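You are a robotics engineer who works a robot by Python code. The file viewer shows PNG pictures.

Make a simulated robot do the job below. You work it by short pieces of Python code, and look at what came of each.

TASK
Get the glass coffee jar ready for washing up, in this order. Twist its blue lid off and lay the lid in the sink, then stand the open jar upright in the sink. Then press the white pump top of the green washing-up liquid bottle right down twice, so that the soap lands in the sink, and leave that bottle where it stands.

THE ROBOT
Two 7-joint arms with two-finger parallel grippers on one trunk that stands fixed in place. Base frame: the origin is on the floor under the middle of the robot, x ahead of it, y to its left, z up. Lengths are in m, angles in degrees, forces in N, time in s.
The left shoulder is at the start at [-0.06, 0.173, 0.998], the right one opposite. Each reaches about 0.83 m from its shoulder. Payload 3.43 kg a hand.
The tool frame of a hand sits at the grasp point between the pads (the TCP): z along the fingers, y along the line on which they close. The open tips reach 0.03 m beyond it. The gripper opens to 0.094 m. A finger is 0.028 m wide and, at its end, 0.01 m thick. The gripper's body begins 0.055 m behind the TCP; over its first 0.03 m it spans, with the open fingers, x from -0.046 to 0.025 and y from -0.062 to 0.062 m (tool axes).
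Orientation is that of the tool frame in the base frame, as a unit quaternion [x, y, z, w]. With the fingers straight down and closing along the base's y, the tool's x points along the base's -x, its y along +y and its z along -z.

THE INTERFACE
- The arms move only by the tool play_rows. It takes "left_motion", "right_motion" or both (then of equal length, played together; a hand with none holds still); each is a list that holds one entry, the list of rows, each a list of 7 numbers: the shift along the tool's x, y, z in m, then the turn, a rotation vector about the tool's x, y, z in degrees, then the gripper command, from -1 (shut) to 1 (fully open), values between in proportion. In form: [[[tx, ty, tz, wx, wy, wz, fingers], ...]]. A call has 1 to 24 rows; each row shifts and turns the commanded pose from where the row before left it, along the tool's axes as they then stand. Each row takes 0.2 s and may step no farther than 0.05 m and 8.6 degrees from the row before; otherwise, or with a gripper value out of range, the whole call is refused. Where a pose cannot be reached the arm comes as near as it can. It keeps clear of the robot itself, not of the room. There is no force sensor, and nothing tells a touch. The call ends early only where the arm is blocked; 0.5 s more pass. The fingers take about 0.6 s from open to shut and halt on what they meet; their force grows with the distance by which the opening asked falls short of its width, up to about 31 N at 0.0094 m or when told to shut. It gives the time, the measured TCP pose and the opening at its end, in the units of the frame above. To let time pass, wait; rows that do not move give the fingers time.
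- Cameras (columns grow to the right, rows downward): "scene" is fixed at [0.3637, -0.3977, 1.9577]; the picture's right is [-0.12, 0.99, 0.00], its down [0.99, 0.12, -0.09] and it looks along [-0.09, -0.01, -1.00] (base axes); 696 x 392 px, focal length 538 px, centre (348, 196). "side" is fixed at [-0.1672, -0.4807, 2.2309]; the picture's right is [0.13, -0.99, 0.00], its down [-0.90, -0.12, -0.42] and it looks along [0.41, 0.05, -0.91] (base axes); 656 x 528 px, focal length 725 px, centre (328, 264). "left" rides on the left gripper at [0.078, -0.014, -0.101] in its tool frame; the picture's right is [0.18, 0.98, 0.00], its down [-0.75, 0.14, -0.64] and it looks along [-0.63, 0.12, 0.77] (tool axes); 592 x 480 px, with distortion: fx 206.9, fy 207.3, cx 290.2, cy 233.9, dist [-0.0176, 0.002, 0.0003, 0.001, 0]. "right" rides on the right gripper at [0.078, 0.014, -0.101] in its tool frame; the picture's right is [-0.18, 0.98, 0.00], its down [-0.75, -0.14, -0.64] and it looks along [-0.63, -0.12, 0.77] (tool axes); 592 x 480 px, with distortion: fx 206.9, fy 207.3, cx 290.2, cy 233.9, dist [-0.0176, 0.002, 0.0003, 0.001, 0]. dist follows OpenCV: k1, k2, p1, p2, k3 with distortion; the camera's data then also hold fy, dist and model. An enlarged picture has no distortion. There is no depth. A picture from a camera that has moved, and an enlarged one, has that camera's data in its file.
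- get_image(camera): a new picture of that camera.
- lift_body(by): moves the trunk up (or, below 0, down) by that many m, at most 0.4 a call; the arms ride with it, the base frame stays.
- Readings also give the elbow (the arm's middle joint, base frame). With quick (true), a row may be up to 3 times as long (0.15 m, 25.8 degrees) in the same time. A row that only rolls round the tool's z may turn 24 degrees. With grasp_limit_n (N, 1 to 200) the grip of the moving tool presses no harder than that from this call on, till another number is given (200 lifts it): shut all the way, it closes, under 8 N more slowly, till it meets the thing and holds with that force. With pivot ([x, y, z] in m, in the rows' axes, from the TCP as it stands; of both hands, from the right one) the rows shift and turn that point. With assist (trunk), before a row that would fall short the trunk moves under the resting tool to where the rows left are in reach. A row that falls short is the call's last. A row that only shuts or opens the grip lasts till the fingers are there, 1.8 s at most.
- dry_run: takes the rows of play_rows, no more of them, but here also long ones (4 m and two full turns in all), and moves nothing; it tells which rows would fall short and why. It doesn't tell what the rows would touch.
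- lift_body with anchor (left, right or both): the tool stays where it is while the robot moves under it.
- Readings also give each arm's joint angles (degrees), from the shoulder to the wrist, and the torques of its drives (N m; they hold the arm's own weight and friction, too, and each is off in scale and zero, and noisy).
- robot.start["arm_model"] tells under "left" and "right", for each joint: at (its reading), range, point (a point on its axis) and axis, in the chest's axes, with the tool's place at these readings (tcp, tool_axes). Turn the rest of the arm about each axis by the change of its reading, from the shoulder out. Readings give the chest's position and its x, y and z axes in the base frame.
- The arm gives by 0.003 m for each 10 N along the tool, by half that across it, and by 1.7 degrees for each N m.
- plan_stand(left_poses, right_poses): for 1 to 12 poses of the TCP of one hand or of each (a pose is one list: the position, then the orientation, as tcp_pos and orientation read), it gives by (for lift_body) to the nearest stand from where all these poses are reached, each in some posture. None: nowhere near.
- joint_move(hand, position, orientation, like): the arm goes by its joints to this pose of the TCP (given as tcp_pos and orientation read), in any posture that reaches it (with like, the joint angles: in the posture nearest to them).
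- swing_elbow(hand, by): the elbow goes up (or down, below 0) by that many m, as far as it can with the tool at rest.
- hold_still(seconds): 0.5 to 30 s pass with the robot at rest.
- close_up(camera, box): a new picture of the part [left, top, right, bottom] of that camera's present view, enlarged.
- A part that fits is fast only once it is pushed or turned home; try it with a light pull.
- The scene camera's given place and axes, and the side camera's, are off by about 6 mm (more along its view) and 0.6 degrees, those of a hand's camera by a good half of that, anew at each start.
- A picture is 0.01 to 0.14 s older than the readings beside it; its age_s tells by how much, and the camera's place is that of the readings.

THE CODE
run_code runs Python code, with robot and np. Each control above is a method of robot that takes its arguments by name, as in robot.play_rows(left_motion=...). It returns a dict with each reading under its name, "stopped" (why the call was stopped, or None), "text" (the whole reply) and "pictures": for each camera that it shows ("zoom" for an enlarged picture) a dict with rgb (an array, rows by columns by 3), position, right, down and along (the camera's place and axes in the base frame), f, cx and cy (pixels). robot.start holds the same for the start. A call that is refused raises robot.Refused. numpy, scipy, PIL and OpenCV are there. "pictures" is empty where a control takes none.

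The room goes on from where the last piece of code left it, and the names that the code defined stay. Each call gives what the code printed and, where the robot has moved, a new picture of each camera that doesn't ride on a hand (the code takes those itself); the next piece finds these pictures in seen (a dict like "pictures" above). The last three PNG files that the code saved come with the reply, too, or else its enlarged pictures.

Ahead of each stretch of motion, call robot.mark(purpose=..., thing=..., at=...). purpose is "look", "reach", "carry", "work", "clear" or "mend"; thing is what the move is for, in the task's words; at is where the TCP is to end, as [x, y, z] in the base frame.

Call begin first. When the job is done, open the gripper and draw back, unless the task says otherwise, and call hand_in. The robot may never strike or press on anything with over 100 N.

Request:
begin()

```text
The code runs in /workdir/runs/start0.
t: 0.0
left_tcp_pos: [0.2918, -0.0557, 1.184]
left_orientation: [-0.001, 1.0, 0.0, 0.0]
left_finger_gap: 0.0941
left_joint angles: [-57.6, 26.2, -10.3, 59.3, -15.6, 103.5, 44.0]
left_joint torques: [-3.64, -9.02, 1.32, -5.49, 0.14, 0.03, -0.01]
left_elbow: [0.0848, 0.1343, 1.2853]
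right_tcp_pos: [0.2385, -0.2749, 1.2409]
right_orientation: [0.0, 1.0, 0.0, -0.001]
right_finger_gap: 0.0942
right_joint angles: [6.9, -8.3, 19.0, 70.4, -20.0, 111.7, 2.1]
right_joint torques: [-2.23, -6.9, 1.84, -4.97, -0.1, -0.01, 0.1]
right_elbow: [-0.0253, -0.2699, 1.3055]
trunk travel left (down, up): [-0.275, 0.06]
chest position: [-0.0897, 0.001, 1.0018]
chest axes: [[0.9891, 0.0004, -0.1472], [-0.0004, 1.0, 0.0], [0.1472, 0.0001, 0.9891]]
at 0 s; pictures: scene, side
```

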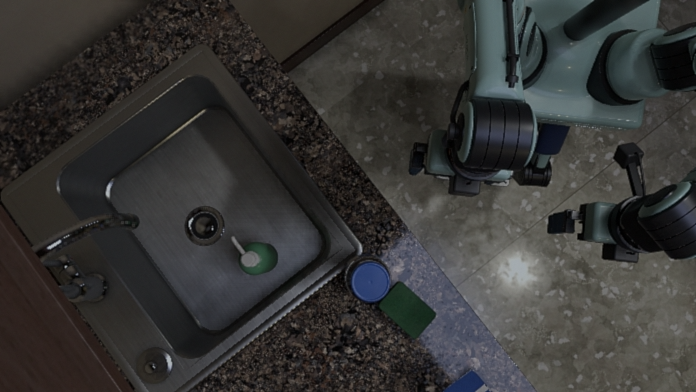

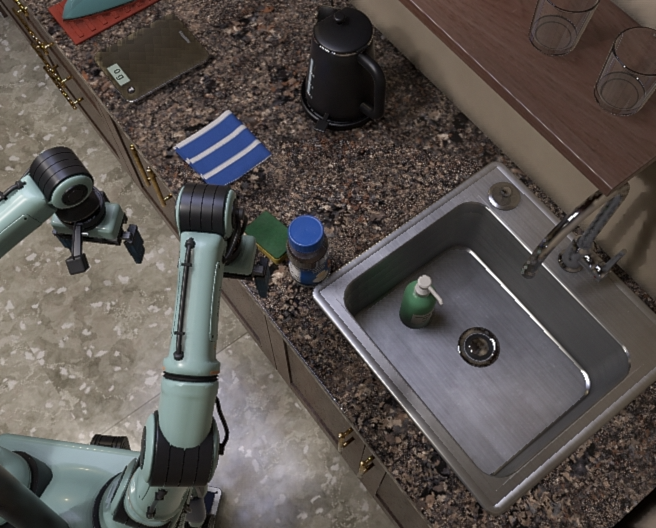

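```python
import json
from PIL import Image
s=robot.start
print(s.keys())
print(json.dumps(s['arm_model'],default=lambda o:o.tolist() if hasattr(o,'tolist') else str(o)))
for k,v in s['pictures'].items():
    print(k,{a:b for a,b in v.items() if a!='rgb'})
r=robot.close_up(camera='side',box=[240,190,360,310]); z1=r['pictures']['zoom']; print(r['text'])
Image.fromarray(z1['rgb']).save('a.png')
r=robot.close_up(camera='scene',box=[320,230,440,350]); z2=r['pictures']['zoom']; print(r['text'])
Image.fromarray(z2['rgb']).save('b.png')
r=robot.close_up(camera='side',box=[370,250,490,370]); z3=r['pictures']['zoom']
Image.fromarray(z3['rgb']).save('c.png')
print({a:b for a,b in z3.items() if a!='rgb'}, z3['rgb'].shape)
```

```text
dict_keys(['stopped', 'text', 't', 'left_tcp_pos', 'left_orientation', 'left_finger_gap', 'left_joint angles', 'left_joint torques', 'left_elbow', 'right_tcp_pos', 'right_orientation', 'right_finger_gap', 'right_joint angles', 'right_joint torques', 'right_elbow', 'trunk travel left (down, up)', 'chest position', 'chest axes', 'pictures', 'arm_model'])
{"left": {"at": [-57.59, 26.24, -10.32, 59.34, -15.56, 103.53, 43.98], "range": [[-129.0, 129.0], [-84.0, 118.0], [-147.0, 147.0], [2.0, 147.0], [-164.0, 164.0], [-115.0, 115.0], [-172.0, 172.0]], "point": [[0.03, 0.1192, -0.1485], [0.03, 0.1734, 0.0], [0.0529, 0.1693, 0.0939], [0.1286, 0.1326, 0.3063], [0.1871, 0.0808, 0.3712], [0.3203, -0.0558, 0.439], [0.3306, -0.0558, 0.3697]], "axis": [[0.0, 0.3429, 0.9394], [0.8442, 0.5035, -0.1838], [-0.237, 0.0431, -0.9706], [0.7445, 0.6499, -0.1529], [-0.6578, 0.6747, -0.3348], [0.6865, 0.7199, 0.1022], [-0.1475, 0.0003, 0.9891]], "slides": [false, false, false, false, false, false, false], "tcp": [0.3505, -0.0558, 0.2362], "tool_axes": [[-0.9891, -0.0006, -0.1475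], [-0.0006, 1.0, -0.0004], [0.1475, -0.0003, -0.9891]]}, "right": {"at": [6.91, -8.33, 19.04, 70.44, -20.0, 111.69, 2.15], "range": [[-129.0, 129.0], [-84.0, 118.0], [-147.0, 147.0], [2.0, 147.0], [-164.0, 164.0], [-115.0, 115.0], [-172.0, 172.0]], "point": [[0.03, -0.1192, -0.1485], [0.03, -0.1734, 0.0], [0.0161, -0.2047, 0.0905], [0.018, -0.2722, 0.3087], [0.0839, -0.2815, 0.3855], [0.2587, -0.2744, 0.4872], [0.2691, -0.2744, 0.418]], "axis": [[0.0, 0.3429, -0.9394], [0.1203, 0.9326, 0.3404], [-0.1438, -0.3229, 0.9354], [-0.2067, 0.9342, 0.2907], [0.8638, 0.0347, 0.5027], [-0.0371, 0.9993, -0.0053], [0.1476, 0.0002, -0.9891]], "slides": [false, false, false, false, false, false, false], "tcp": [0.289, -0.2744, 0.2845], "tool_axes": [[-0.9891, 0.0, -0.1476], [0.0, 1.0, 0.0002], [0.1476, 0.0002, -0.9891]]}}
scene {'position': array([ 0.3637, -0.3977,  1.9577]), 'right': array([-0.1213,  0.9926,  0.    ]), 'down': array([ 0.9886,  0.1208, -0.0901]), 'along': array([-0.0895, -0.0109, -0.9959]), 'f': 538.5, 'cx': 348.0, 'cy': 196.0, 'age_s': 0.048}
right {'position': array([ 0.1598, -0.26  ,  1.3401]), 'right': array([1.840e-01, 9.829e-01, 7.000e-04]), 'down': array([ 0.7524, -0.1413,  0.6433]), 'along': array([ 0.6324, -0.1179, -0.7656]), 'f': 206.9, 'cx': 290.2, 'cy': 233.9, 'fy': 207.3, 'dist': array([-0.0176,  0.002 ,  0.0003,  0.001 ,  0.    ]), 'model': 'radial', 'age_s': 0.036}
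left {'position': array([ 0.2127, -0.0703,  1.284 ]), 'right': array([-1.842e-01,  9.829e-01, -2.000e-04]), 'down': array([0.7535, 0.1414, 0.6421]), 'along': array([ 0.6312,  0.1181, -0.7666]), 'f': 206.9, 'cx': 290.2, 'cy': 233.9, 'fy': 207.3, 'dist': array([-0.0176,  0.002 ,  0.0003,  0.001 ,  0.    ]), 'model': 'radial', 'age_s': 0.03}
side {'position': array([-0.1672, -0.4807,  2.2309]), 'right': array([ 0.1305, -0.9914,  0.    ]), 'down': array([-0.9019, -0.1187, -0.4152]), 'along': array([ 0.4117,  0.0542, -0.9097]), 'f': 725.3, 'cx': 328.0, 'cy': 264.0, 'age_s': 0.033}
4.40 times; it has an f, cx and cy of its own
3.27 times; it has an f, cx and cy of its own
{'position': array([-0.1672, -0.4807,  2.2309]), 'right': array([ 0.1305, -0.9914,  0.    ]), 'down': array([-0.9019, -0.1187, -0.4152]), 'along': array([ 0.4117,  0.0542, -0.9097]), 'f': 3191.5, 'cx': -120.8, 'cy': 61.6, 'age_s': 0.033} (528, 656, 3)
at 0 s; pictures: a.png, b.png, c.png
```

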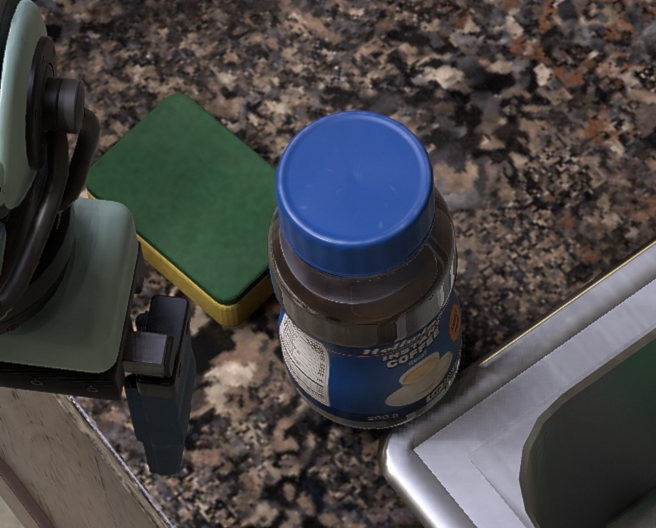

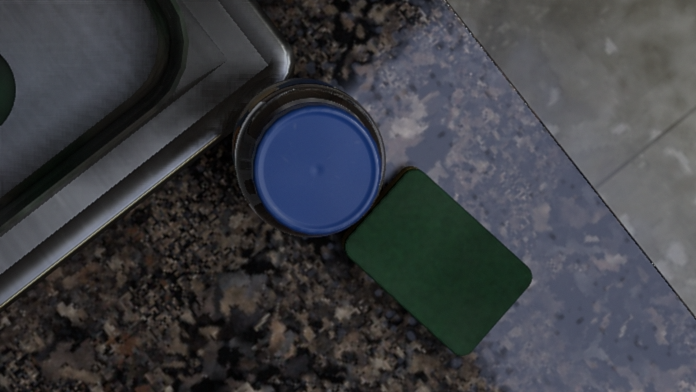

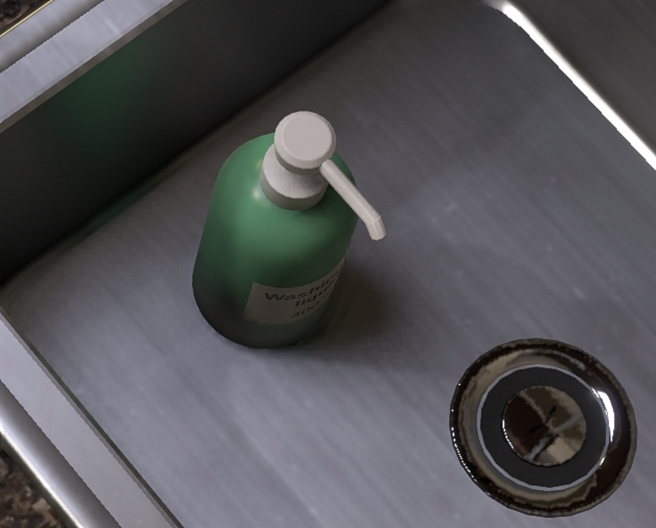

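```python
Image.fromarray(s['pictures']['left']['rgb']).resize((1184,960),Image.LANCZOS).save('a.png')
Image.fromarray(s['pictures']['right']['rgb']).resize((1184,960),Image.LANCZOS).save('b.png')
r=robot.close_up(camera='scene',box=[190,200,310,290]); z4=r['pictures']['zoom']; print(r['text'])
Image.fromarray(z4['rgb']).save('c.png')
for z in (z1,z2,z3,z4): print({a:b for a,b in z.items() if a!='rgb'})
```

```text
4.36 times; it has an f, cx and cy of its own
{'position': array([-0.1672, -0.4807,  2.2309]), 'right': array([ 0.1305, -0.9914,  0.    ]), 'down': array([-0.9019, -0.1187, -0.4152]), 'along': array([ 0.4117,  0.0542, -0.9097]), 'f': 3191.5, 'cx': 451.2, 'cy': 325.6, 'age_s': 0.033}
{'position': array([ 0.3637, -0.3977,  1.9577]), 'right': array([-0.1213,  0.9926,  0.    ]), 'down': array([ 0.9886,  0.1208, -0.0901]), 'along': array([-0.0895, -0.0109, -0.9959]), 'f': 1759.1, 'cx': 243.5, 'cy': -111.1, 'age_s': 0.048}
{'position': array([-0.1672, -0.4807,  2.2309]), 'right': array([ 0.1305, -0.9914,  0.    ]), 'down': array([-0.9019, -0.1187, -0.4152]), 'along': array([ 0.4117,  0.0542, -0.9097]), 'f': 3191.5, 'cx': -120.8, 'cy': 61.6, 'age_s': 0.033}
{'position': array([ 0.3637, -0.3977,  1.9577]), 'right': array([-0.1213,  0.9926,  0.    ]), 'down': array([ 0.9886,  0.1208, -0.0901]), 'along': array([-0.0895, -0.0109, -0.9959]), 'f': 2345.5, 'cx': 774.8, 'cy': -17.4, 'age_s': 0.048}
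at 0 s; pictures: a.png, b.png, c.png
```

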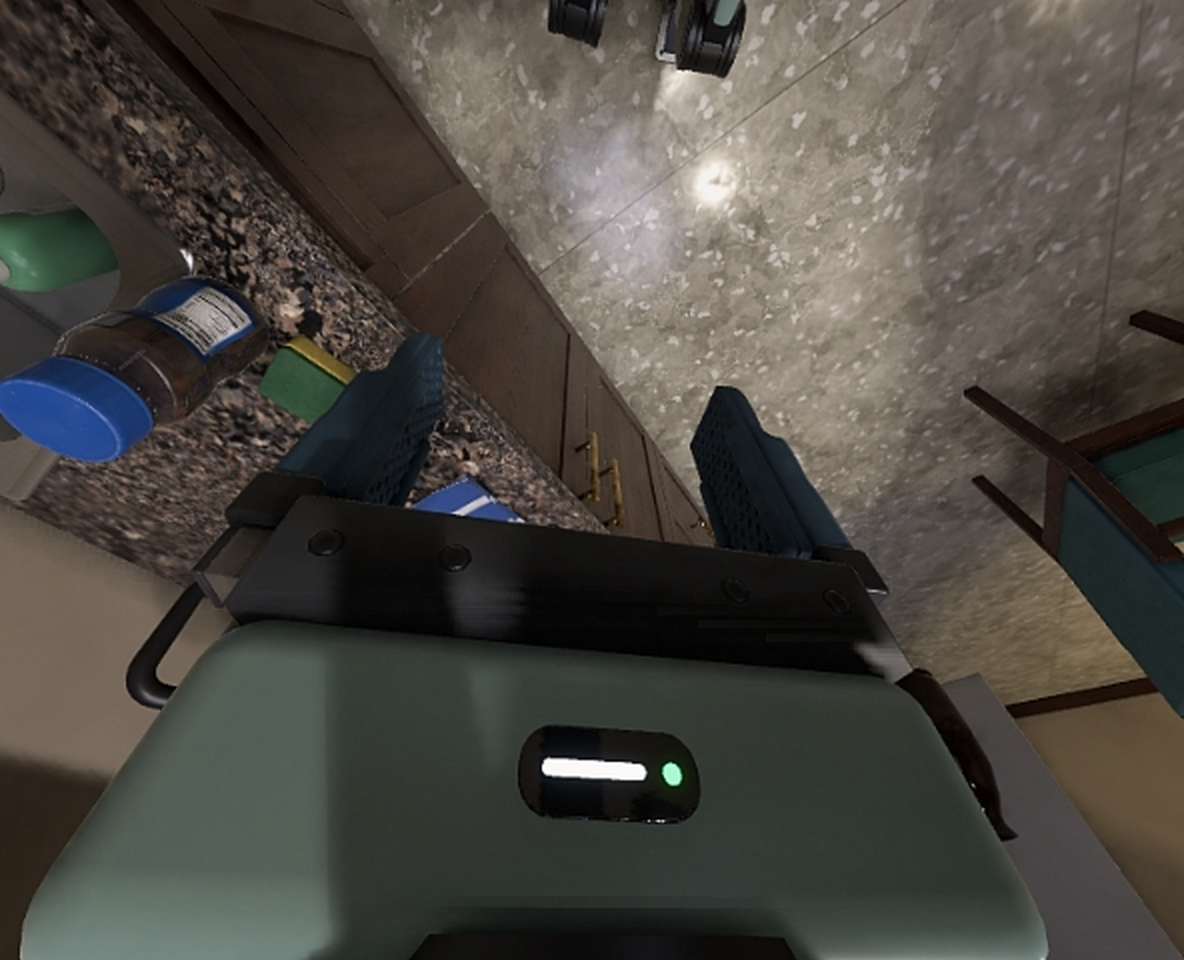

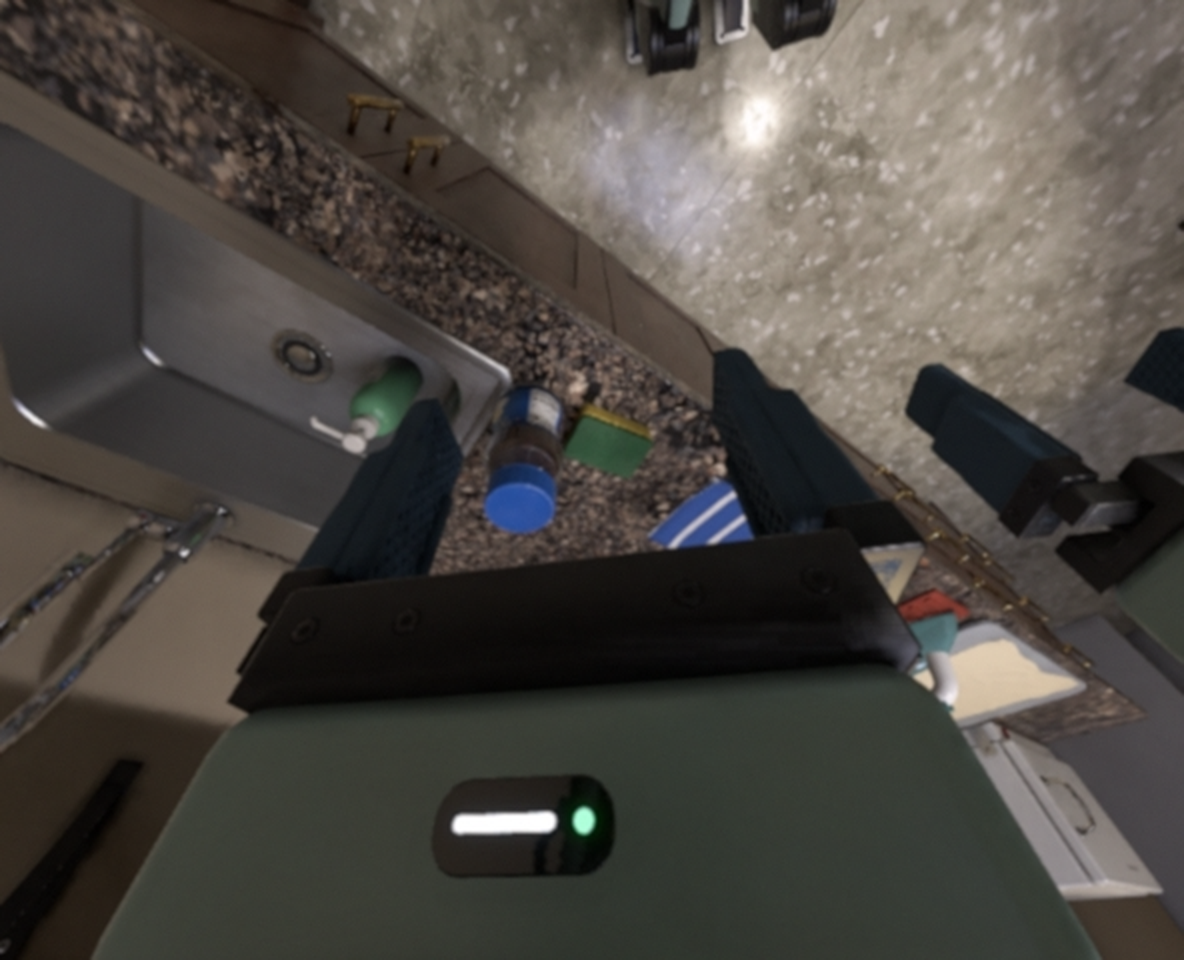

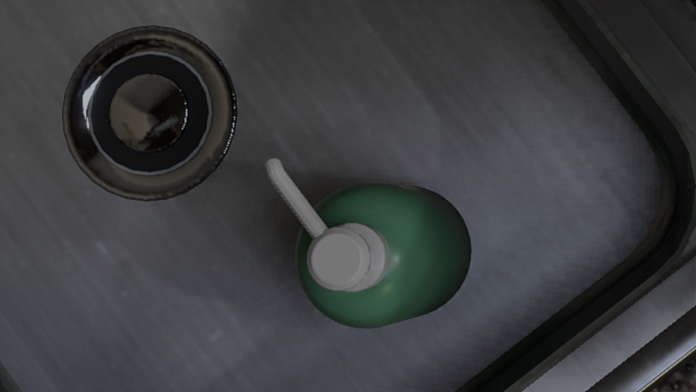

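```python
import cv2
from scipy.spatial.transform import Rotation as R
np.set_printoptions(precision=4,suppress=True)
def ray(c,u,v):
    if 'dist' in c and c.get('dist') is not None:
        K=np.array([[c['f'],0,c['cx']],[0,c.get('fy',c['f']),c['cy']],[0,0,1.]])
        p=cv2.undistortPoints(np.array([[[u,v]]],float),K,np.array(c['dist'],float))[0,0]
    else:
        p=[(u-c['cx'])/c['f'],(v-c['cy'])/c.get('fy',c['f'])]
    d=np.array(c['along'])+p[0]*np.array(c['right'])+p[1]*np.array(c['down'])
    return np.array(c['position'],float),d/np.linalg.norm(d)
def proj(c,P):
    P=np.atleast_2d(P)-np.array(c['position'])
    X=np.stack([P@np.array(c['right']),P@np.array(c['down']),P@np.array(c['along'])],1)
    x=X[:,0]/X[:,2];y=X[:,1]/X[:,2]
    if c.get('dist') is not None:
        k1,k2,p1,p2,k3=c['dist'];r2=x*x+y*y;f=1+k1*r2+k2*r2*r2+k3*r2**3
        x,y=x*f+2*p1*x*y+p2*(r2+2*x*x),y*f+p1*(r2+2*y*y)+2*p2*x*y
    return np.stack([x*c['f']+c['cx'],y*c.get('fy',c['f'])+c['cy']],1)
def tri(*obs):
    A=np.zeros((3,3));b=np.zeros(3);rs=[ray(*o) for o in obs]
    for o,d in rs:
        M=np.eye(3)-np.outer(d,d);A+=M;b+=M@o
    P=np.linalg.solve(A,b)
    return P,[round(float(np.linalg.norm(np.cross(P-o,d))),4) for o,d in rs]
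def onz(c,u,v,z):
    o,d=ray(c,u,v);return o+d*(z-o[2])/d[2]
P0=s['pictures'];SC,SD,L0,R0=P0['scene'],P0['side'],P0['left'],P0['right']
print('lid',tri((z1,354,179),(z2,317,171)))
print('lid4',tri((z1,354,179),(z2,317,171),(R0,520/2,508/2),(L0,62/2,421/2)))
print('lid hands',tri((R0,520/2,508/2),(L0,62/2,421/2)))
print('pump',tri((z3,304,138),(z4,337,260)))
print('pump3',tri((z3,304,138),(z4,337,260),(R0,354/2,443/2)))
print('spout',tri((z3,378,236),(z4,273,163)))
print('drain',tri((z3,543,426),(z4,148,113)))
print('drain3',tri((z3,543,426),(z4,148,113),(R0,302/2,356/2)))
print('sponge corner',tri((z1,178,94),(z2,465,355)),tri((z1,228,303),(z2,411,168)))
print('sink corner',tri((z1,415,447),(z2,268,64)))
```

```text
lid (array([ 0.4208, -0.3582,  1.064 ]), [0.0048, 0.0048])
lid4 (array([ 0.4151, -0.3614,  1.0741]), [0.0028, 0.0086, 0.0026, 0.0065])
lid hands (array([ 0.4109, -0.3627,  1.0752]), [0.0032, 0.0032])
pump (array([ 0.417 , -0.5919,  0.9092]), [0.0048, 0.0048])
pump3 (array([ 0.4119, -0.5914,  0.9254]), [0.0038, 0.0077, 0.0042])
spout (array([ 0.3781, -0.6288,  0.8986]), [0.0052, 0.0052])
drain (array([ 0.3625, -0.7374,  0.7162]), [0.0055, 0.0055])
drain3 (array([ 0.3569, -0.7346,  0.7372]), [0.0044, 0.0091, 0.0055])
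sponge corner (array([ 0.5225, -0.2562,  0.9291]), [0.0058, 0.0058]) (array([ 0.4211, -0.2972,  0.9261]), [0.0045, 0.0045])
sink corner (array([ 0.372 , -0.3876,  0.9017]), [0.0056, 0.0056])
at 0 s; pictures: none, as the robot has not moved
```

```python
def cu(cam,box,fn=None):
    r=robot.close_up(camera=cam,box=box); z=r['pictures']['zoom']
    if fn: Image.fromarray(z['rgb']).save(fn)
    return z
zl=cu('left',[0,110,190,260],'a.png')
zr=cu('right',[220,170,340,280],'b.png')
zr2=cu('right',[120,150,240,250],'c.png')
for z in (zl,zr,zr2): print({a:b for a,b in z.items() if a!='rgb'},z['rgb'].shape)
```

```text
{'position': array([ 0.2127, -0.0703,  1.284 ]), 'right': array([-0.1842,  0.9829, -0.0002]), 'down': array([0.7535, 0.1414, 0.6421]), 'along': array([ 0.6312,  0.1181, -0.7666]), 'f': 611.2, 'cx': 889.7, 'cy': 391.1, 'age_s': 0.03} (483, 592, 3)
{'position': array([ 0.1598, -0.26  ,  1.3401]), 'right': array([0.184 , 0.9829, 0.0007]), 'down': array([ 0.7524, -0.1413,  0.6433]), 'along': array([ 0.6324, -0.1179, -0.7656]), 'f': 906.0, 'cx': 341.2, 'cy': 280.3, 'age_s': 0.036} (483, 592, 3)
{'position': array([ 0.1598, -0.26  ,  1.3401]), 'right': array([0.184 , 0.9829, 0.0007]), 'down': array([ 0.7524, -0.1413,  0.6433]), 'along': array([ 0.6324, -0.1179, -0.7656]), 'f': 984.8, 'cx': 827.6, 'cy': 405.2, 'age_s': 0.036} (483, 592, 3)
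at 0 s; pictures: a.png, b.png, c.png
```

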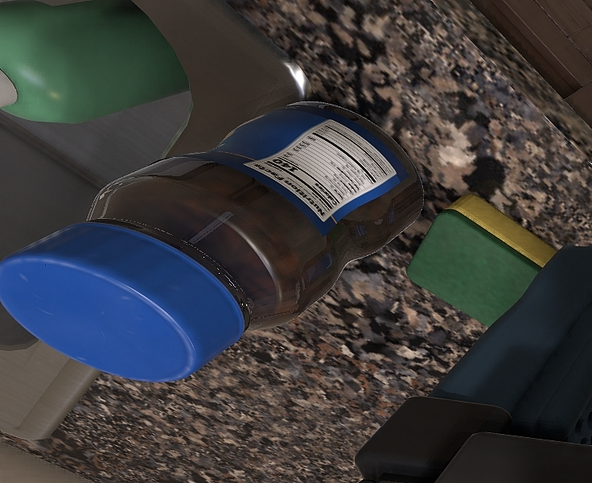

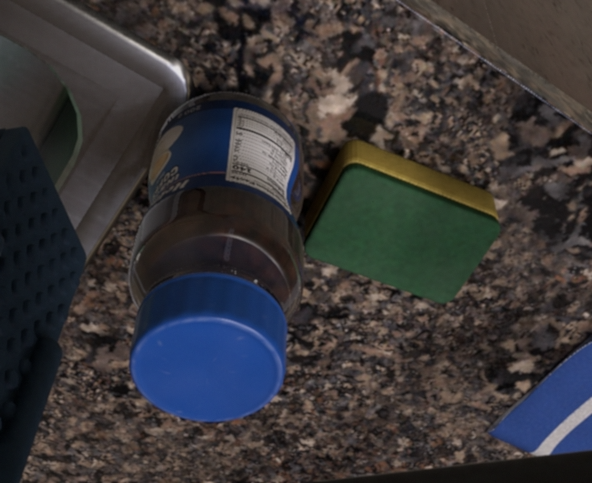

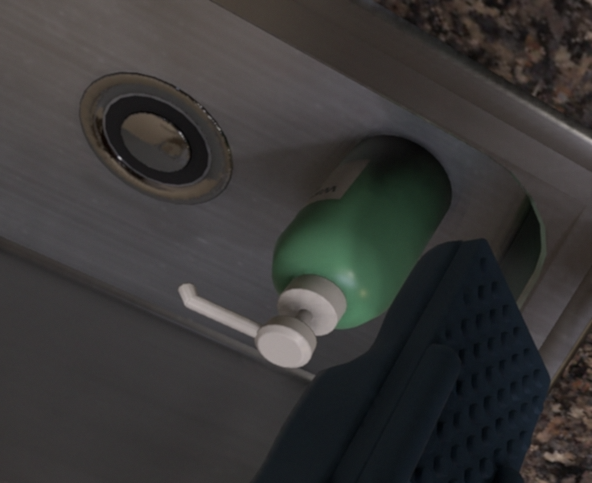

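```python
def ortho(c,z,x0,x1,y0,y1,res=0.0007):
    xs=np.arange(x0,x1,res);ys=np.arange(y0,y1,res)
    X,Y=np.meshgrid(xs,ys,indexing='ij')
    uv=proj(c,np.stack([X.ravel(),Y.ravel(),np.full(X.size,z)],1)).reshape(X.shape+(2,)).astype(np.float32)
    return cv2.remap(c['rgb'],uv[...,0]-0.5,uv[...,1]-0.5,cv2.INTER_LINEAR)
cS=cu('scene',[200,120,520,392]); cD=cu('side',[200,130,460,400]); cL=cu('left',[0,0,260,270]); cR=cu('right',[80,50,380,290])
ims=[ortho(c,0.90,0.15,0.65,-0.65,-0.15,0.001) for c in (cS,cD,cL,cR)]
ims=[np.clip(i*(70/i[i.sum(2)>0].mean()),0,255).astype(np.uint8) for i in ims]
Image.fromarray(np.vstack([np.hstack(ims[:2]),np.hstack(ims[2:])])).save('a.png')
```

```text
at 0 s; pictures: a.png
```

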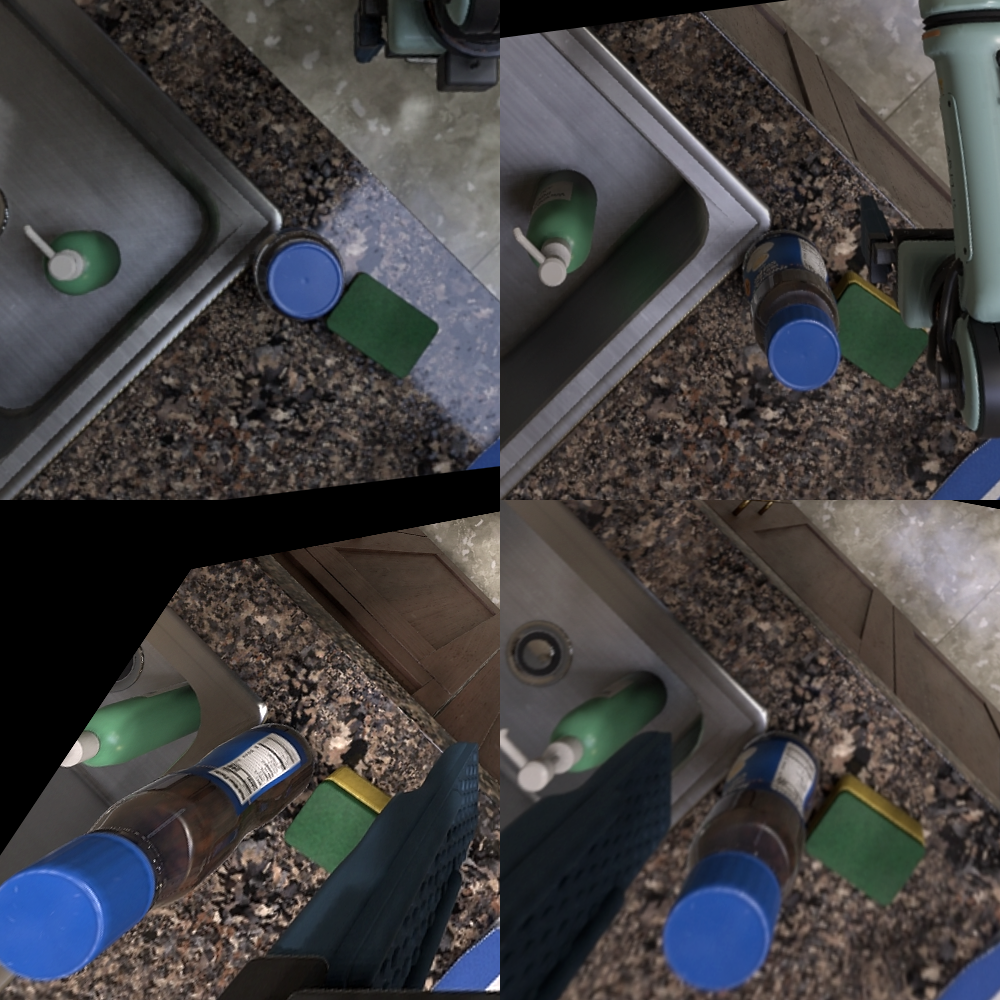

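```python
from scipy.optimize import least_squares
res=0.001;X0,Y0=0.15,-0.65
G=[cv2.GaussianBlur(cv2.cvtColor(i,cv2.COLOR_RGB2GRAY).astype(np.float32),(0,0),1.2) for i in ims]
cams=[cS,cD,cL,cR];names=['scene','side','left','right']
tracks=[]
h=16;sr=24
for i in range(h+sr,500-h-sr,20):
  for j in range(h+sr,500-h-sr,20):
    T=G[0][i-h:i+h+1,j-h:j+h+1]
    rgb=ims[0][i-h:i+h+1,j-h:j+h+1].astype(float)
    hp=T-cv2.GaussianBlur(T,(0,0),4)
    if hp.std()<5: continue
    P=np.array([X0+i*res,Y0+j*res,0.9])
    # only granite
    if not ( (P[0]-0.36)*0.72-(P[1]+0.38)*-0.69>0.03 or (P[0]-0.36)*-0.69+(P[1]+0.38)*0.72>0.02): continue
    tr=[(0,cS,*proj(cS,P)[0])]
    for k in (1,2,3):
        S=G[k][i-h-sr:i+h+sr+1,j-h-sr:j+h+sr+1]
        S=S-cv2.GaussianBlur(S,(0,0),4)
        m=cv2.matchTemplate(S,hp,cv2.TM_CCOEFF_NORMED)
        _,mx,_,(b,a)=cv2.minMaxLoc(m)
        if mx>0.66 and 0<a<2*sr and 0<b<2*sr:
            da=0.5*(m[a-1,b]-m[a+1,b])/(m[a-1,b]-2*m[a,b]+m[a+1,b]);db=0.5*(m[a,b-1]-m[a,b+1])/(m[a,b-1]-2*m[a,b]+m[a,b+1])
            Q=P+np.array([(a+da-sr)*res,(b+db-sr)*res,0])
            tr.append((k,cams[k],*proj(cams[k],Q)[0]))
    if len(tr)>=3: tracks.append((P,tr))
print(len(tracks),[sum(any(o[0]==k for o in t[1]) for t in tracks) for k in range(4)])
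man={'lid':[(1,z1,354,179),(0,z2,317,171),(3,zr,208,371)],
 'pump':[(1,z3,304,138),(0,z4,337,260),(3,zr2,283,346)],
 'drain':[(1,z3,543,426),(0,z4,148,113),(3,zr2,155,142)]}
def corr(c,p):
    c=dict(c);Rm=R.from_rotvec(p[3:6]).as_matrix()
    c['position']=np.array(c['position'])+p[:3]
    for k in('right','down','along'):c[k]=Rm@np.array(c[k])
    return c
def resid_ray(c,u,v,P):
    o,d=ray(c,u,v);return np.cross(P-o,d)
sig=np.array([[.005,.005,.007]+[np.radians(.45)]*3]*2+[[.003]*3+[np.radians(.3)]*3]*2)
mk=list(man)
def fun(x):
    cp=x[:24].reshape(4,6);zc=x[24];out=[(cp/sig).ravel()]
    for P,tr in tracks:
        pts=np.array([onz(corr(c,cp[k]),u,v,zc) for k,c,u,v in tr])
        out.append(((pts-pts.mean(0))[:,:2]/0.0008).ravel())
    for n,k_ in enumerate(mk):
        P=x[25+3*n:28+3*n]
        for k,c,u,v in man[k_]: out.append(resid_ray(corr(c,cp[k]),u,v,P)/0.0007)
    return np.concatenate(out)
x0=np.r_[np.zeros(24),0.9,[.415,-.36,1.07,.412,-.59,.92,.357,-.735,.737]]
sol=least_squares(fun,x0,loss='soft_l1',x_scale=0.01,max_nfev=40)
CP=sol.x[:24].reshape(4,6)
print(CP[:,:3],np.degrees(CP[:,3:]),sol.x[24],sol.x[25:].reshape(-1,3),np.median(abs(sol.fun)),abs(sol.fun).max())
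print(np.sqrt(np.diag(np.linalg.inv(sol.jac.T@sol.jac)))[24:])
```

```text
116 [116, 104, 75, 97]
[[-0.0074 -0.0005 -0.018 ]
 [ 0.0081  0.0089 -0.032 ]
 [ 0.0018 -0.0024  0.0038]
 [-0.0018  0.0005  0.0001]] [[-0.212   0.4577  0.1089]
 [ 0.0322 -0.0296  0.0246]
 [-0.5739  0.2682 -0.0884]
 [ 0.0086  0.18    0.1528]] 0.9270344596323227 [[ 0.4032 -0.3588  1.0859]
 [ 0.3982 -0.5816  0.9417]
 [ 0.3448 -0.7189  0.7653]] 0.11243330233501325 31.03412841234089
[0.0074 0.0047 0.0033 0.0051 0.0049 0.0067 0.0073 0.0046 0.0093 0.0104]
at 0 s; pictures: none, as the robot has not moved
```

```python
def rays_of(tr): return [(k,)+ray(c,u,v) for k,c,u,v in tr]
TR=[rays_of(tr) for P,tr in tracks]
MR={k:rays_of(v) for k,v in man.items()}
ti=np.array([n for n,t in enumerate(TR) for o in t]);tk=np.array([o[0] for t in TR for o in t]);to=np.array([o[1] for t in TR for o in t]);td=np.array([o[2] for t in TR for o in t])
w=np.ones(len(ti))
def fun(x,full=False):
    cp=x[:24].reshape(4,6);zc=x[24]
    Rm=R.from_rotvec(cp[:,3:]).as_matrix()
    o=to+cp[tk,:3];d=np.einsum('nij,nj->ni',Rm[tk],td)
    p=o+d*((zc-o[:,2])/d[:,2])[:,None]
    m=np.stack([np.bincount(ti,p[:,a]*w)/np.maximum(np.bincount(ti,w),1e-9) for a in range(2)],1)
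    scale=(1.34+cp[3,2]-zc)/0.44
    e=(p[:,:2]-m[ti])/scale
    if full: return e
    out=[(cp/sig).ravel(),(e*w[:,None]/0.0008).ravel()]
    for n,k_ in enumerate(mk):
        P=x[25+3*n:28+3*n]
        for k,o_,d_ in MR[k_]: out.append(np.cross(P-o_-cp[k,:3],Rm[k]@d_)/0.0007/scale)
    return np.concatenate(out)
e=fun(sol.x,True);w=(np.linalg.norm(e,axis=1)<0.002)*1.+1e-6
for it in range(3):
    sol=least_squares(fun,x0,x_scale=0.01)
    e=fun(sol.x,True);w=(np.linalg.norm(e,axis=1)<0.001)*1.+1e-6
CP=sol.x[:24].reshape(4,6)
print(w.sum(),len(w));print(CP[:,:3],np.degrees(CP[:,3:]),sol.x[24],sol.x[25:].reshape(-1,3),np.median(abs(sol.fun)),abs(sol.fun).max(),sol.fun[-27:])
print(np.sqrt(np.diag(np.linalg.inv(sol.jac.T@sol.jac)))[24:])
```

```text
368.0003919999999 392
[[-0.0015 -0.0029  0.0015]
 [-0.0007  0.0027 -0.001 ]
 [ 0.0021  0.0002  0.0012]
 [-0.0013 -0.0001 -0.0013]] [[-0.4099  0.3884  0.1227]
 [-0.0852  0.0804  0.042 ]
 [-0.2074  0.015  -0.0335]
 [-0.065   0.2146  0.1442]] 0.9110802871801373 [[ 0.4119 -0.3631  1.076 ]
 [ 0.4069 -0.5942  0.9265]
 [ 0.3518 -0.7372  0.7432]] 0.0639432585491114 0.9108895670481525 [ 0.1461  0.163   0.0896 -0.1958 -0.0758 -0.0143  0.0007 -0.0959  0.0382
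  0.7453 -0.8485  0.4044 -0.7256 -0.0683 -0.0187  0.1476  0.7894 -0.5508
  0.3919 -0.0109  0.1389 -0.2453 -0.3872  0.1093 -0.1295  0.3298 -0.3062]
[0.0036 0.0025 0.0022 0.003  0.0028 0.0031 0.0037 0.0031 0.004  0.0048]
at 0 s; pictures: none, as the robot has not moved
```

```python
CI={'scene':0,'side':1,'left':2,'right':3}
def C(c,name): return corr(c,CP[CI[name]])
def circ(cx,cy,z,r,n=72):
    a=np.linspace(0,2*np.pi,n);return np.stack([cx+r*np.cos(a),cy+r*np.sin(a),np.full(n,z)],1)
def draw(c,curves,k=2,gain=1.4):
    im=cv2.resize(np.clip(c['rgb']*gain,0,255).astype(np.uint8),None,fx=k,fy=k,interpolation=cv2.INTER_CUBIC)
    cols=[(255,0,0),(0,255,0),(255,255,0),(0,255,255),(255,0,255),(255,128,0),(255,255,255)]
    for n,cv in enumerate(curves):
        uv=proj(c,cv)*k
        if len(uv)==1: cv2.circle(im,tuple(int(round(a)) for a in uv[0]),4,cols[n%7],1)
        else: cv2.polylines(im,[np.round(uv*16).astype(np.int32)],False,cols[n%7],1,cv2.LINE_AA,4)
    return im
J=np.array([0.4119,-0.3631])
prof=[(1.075,0.0325),(1.054,0.0325),(1.025,0.040),(0.985,0.035),(0.94,0.040),(0.915,0.038)]
cs=[circ(*J,z,r) for z,r in prof]
Image.fromarray(draw(C(z1,'side'),cs)).save('a.png')
Image.fromarray(draw(C(zl,'left'),cs)).save('b.png')
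Image.fromarray(draw(C(zr,'right'),cs)).save('c.png')
```

```text
at 0 s; pictures: a.png, b.png, c.png
```

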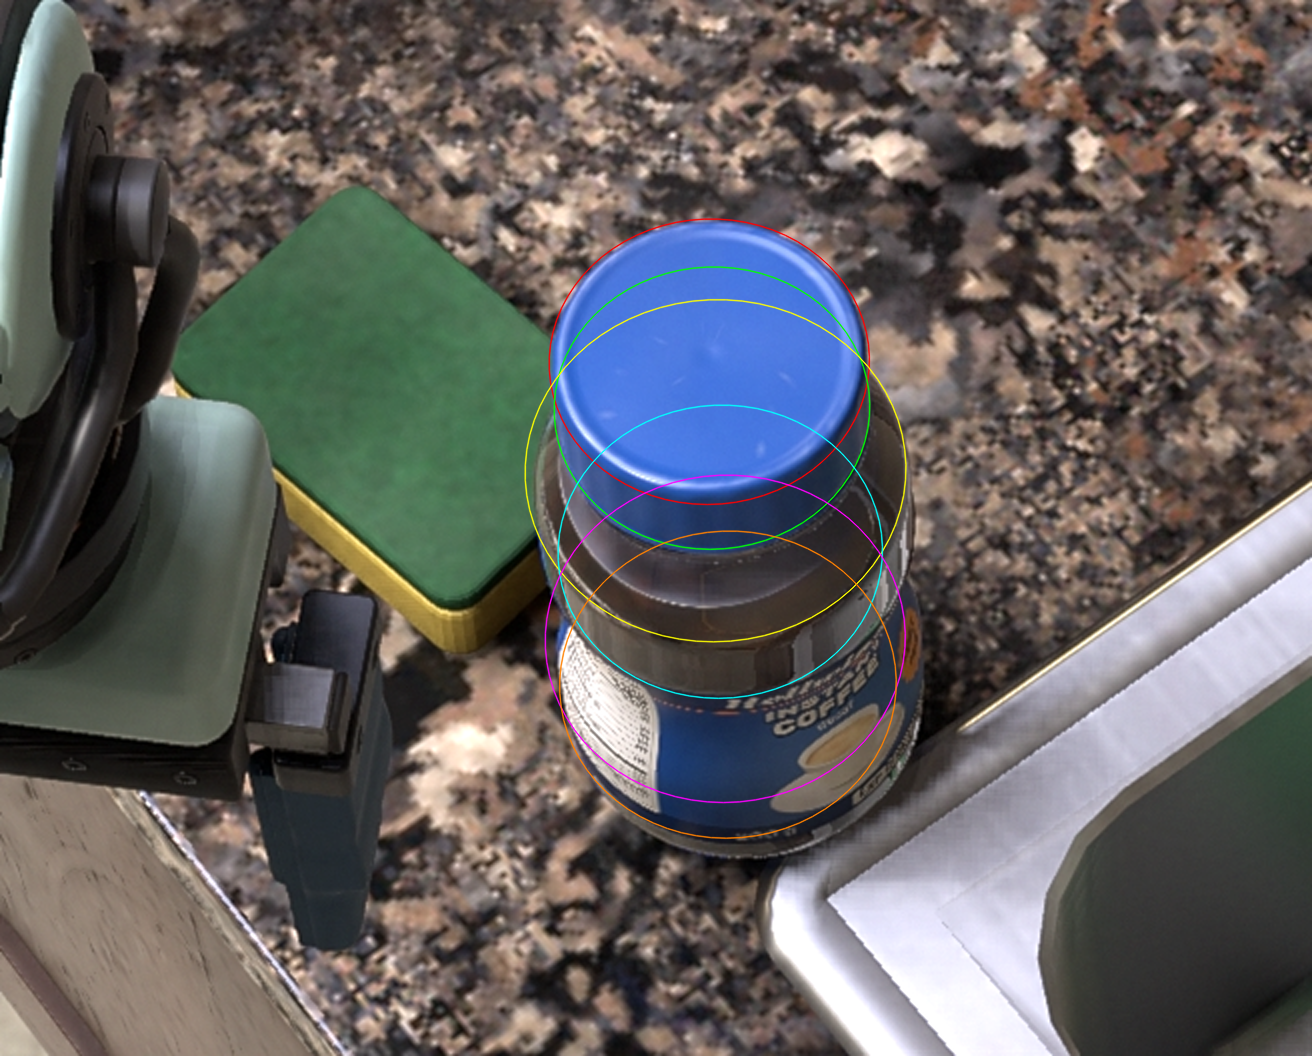

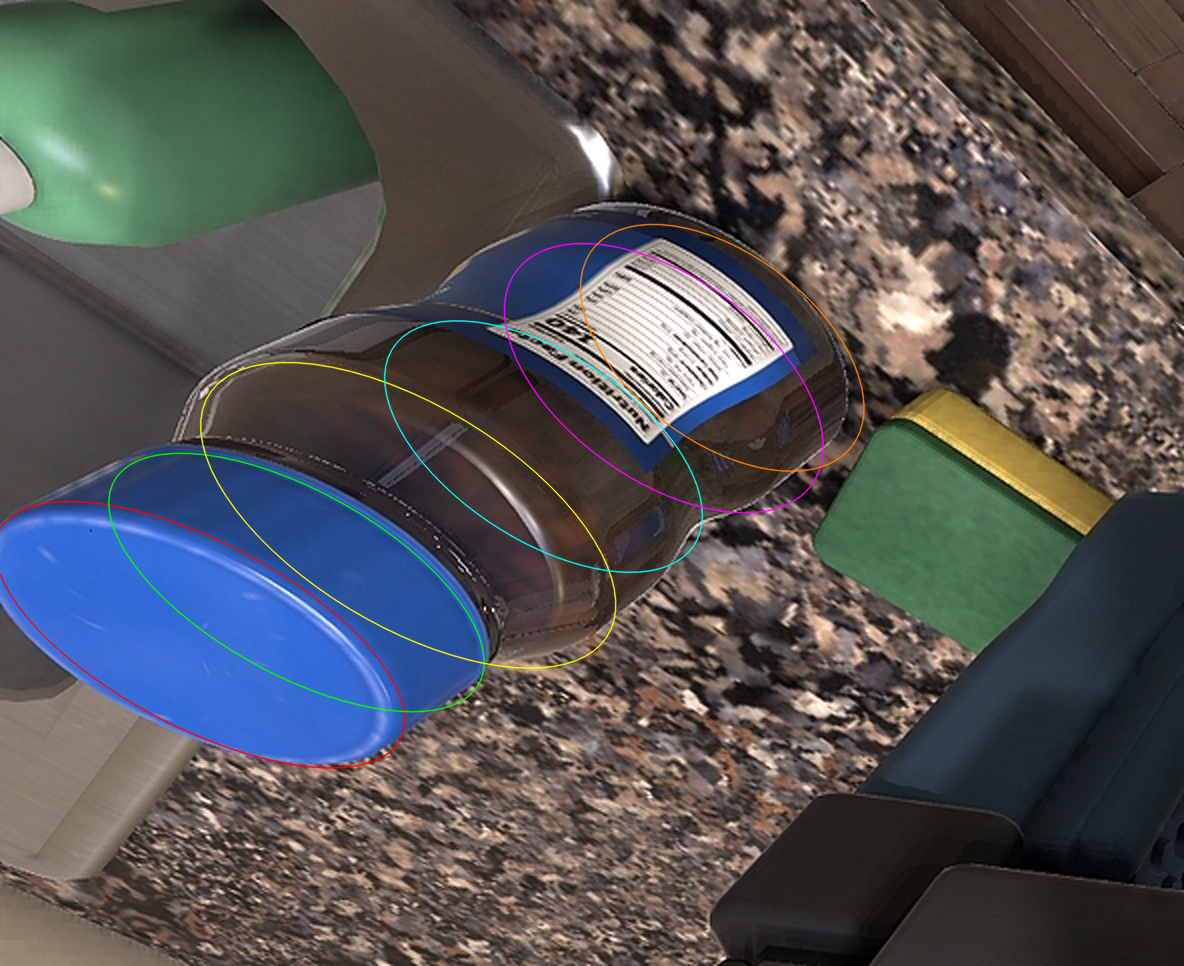

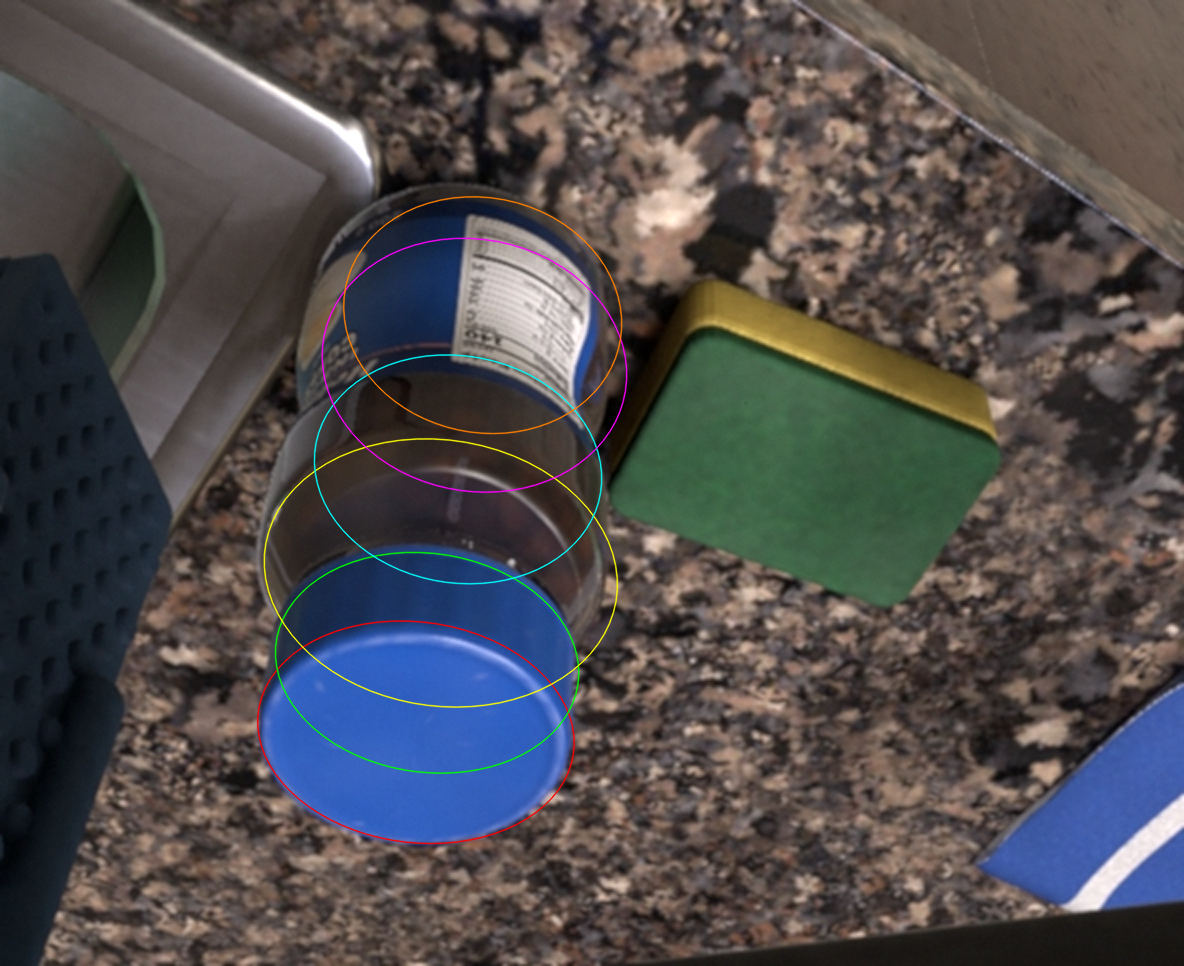

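```python
def circ3(c,ax,r,n=72):
    ax=ax/np.linalg.norm(ax);e1=np.cross(ax,[1,0,0]);e1/=np.linalg.norm(e1);e2=np.cross(ax,e1)
    a=np.linspace(0,2*np.pi,n);return c+r*(np.outer(np.cos(a),e1)+np.outer(np.sin(a),e2))
top=np.array([0.4119,-0.3631,1.076])
sil=[(z1,'side',[(535,490,0),(915,520,0),(925,670,1),(556,680,1),(745,857,2)]),
     (zl,'left',[(230,365,0),(600,632,0),(540,222,1),(790,478,1),(650,207,2),(848,400,2)]),
     (zr,'right',[(257,545,0),(606,580,0),(298,370,1),(610,340,1),(450,183,2)])]
def f2(x):
    ax=np.array([x[0],x[1],1.]);ax/=np.linalg.norm(ax);out=[]
    for c,n,pts in sil:
        for u,v,k in pts:
            o,d=ray(C(c,n),u/2,v/2)
            if k<2:
                nn=np.cross(d,ax);nn/=np.linalg.norm(nn)
                out.append(abs((o-top)@nn)-x[2+k])
            else:
                cc=top-ax*x[4];t=((cc-o)@ax)/(d@ax);out.append(np.linalg.norm(o+t*d-cc)-(x[3]-0.002))
    return np.array(out)
so=least_squares(f2,[0,0.03,0.04,0.04,0.16]);print(so.x,so.fun)
AX=np.array([so.x[0],so.x[1],1.]);AX/=np.linalg.norm(AX);print(np.degrees(np.arccos(AX[2])))
prof=[(0.001,0.0322),(0.023,0.0322),(0.045,0.039),(0.065,0.040),(0.092,0.036),(0.125,0.0405),(so.x[4],0.0385)]
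cs=[circ3(top-AX*h_,AX,r) for h_,r in prof]
Image.fromarray(draw(C(z1,'side'),cs)).save('a.png')
Image.fromarray(draw(C(zl,'left'),cs)).save('b.png')
z2b=cu('scene',[335,245,405,315])
Image.fromarray(draw(C(z2b,'scene'),cs,gain=2.5)).save('c.png')
```

```text
[0.0258 0.0286 0.0396 0.0404 0.1617] [-0.0006  0.0006  0.0005  0.0008 -0.0002 -0.0001  0.0003  0.0003 -0.0003
 -0.0002 -0.      0.0002 -0.0004 -0.0011 -0.0001  0.0004]
2.2077898057381304
at 0 s; pictures: a.png, b.png, c.png
```

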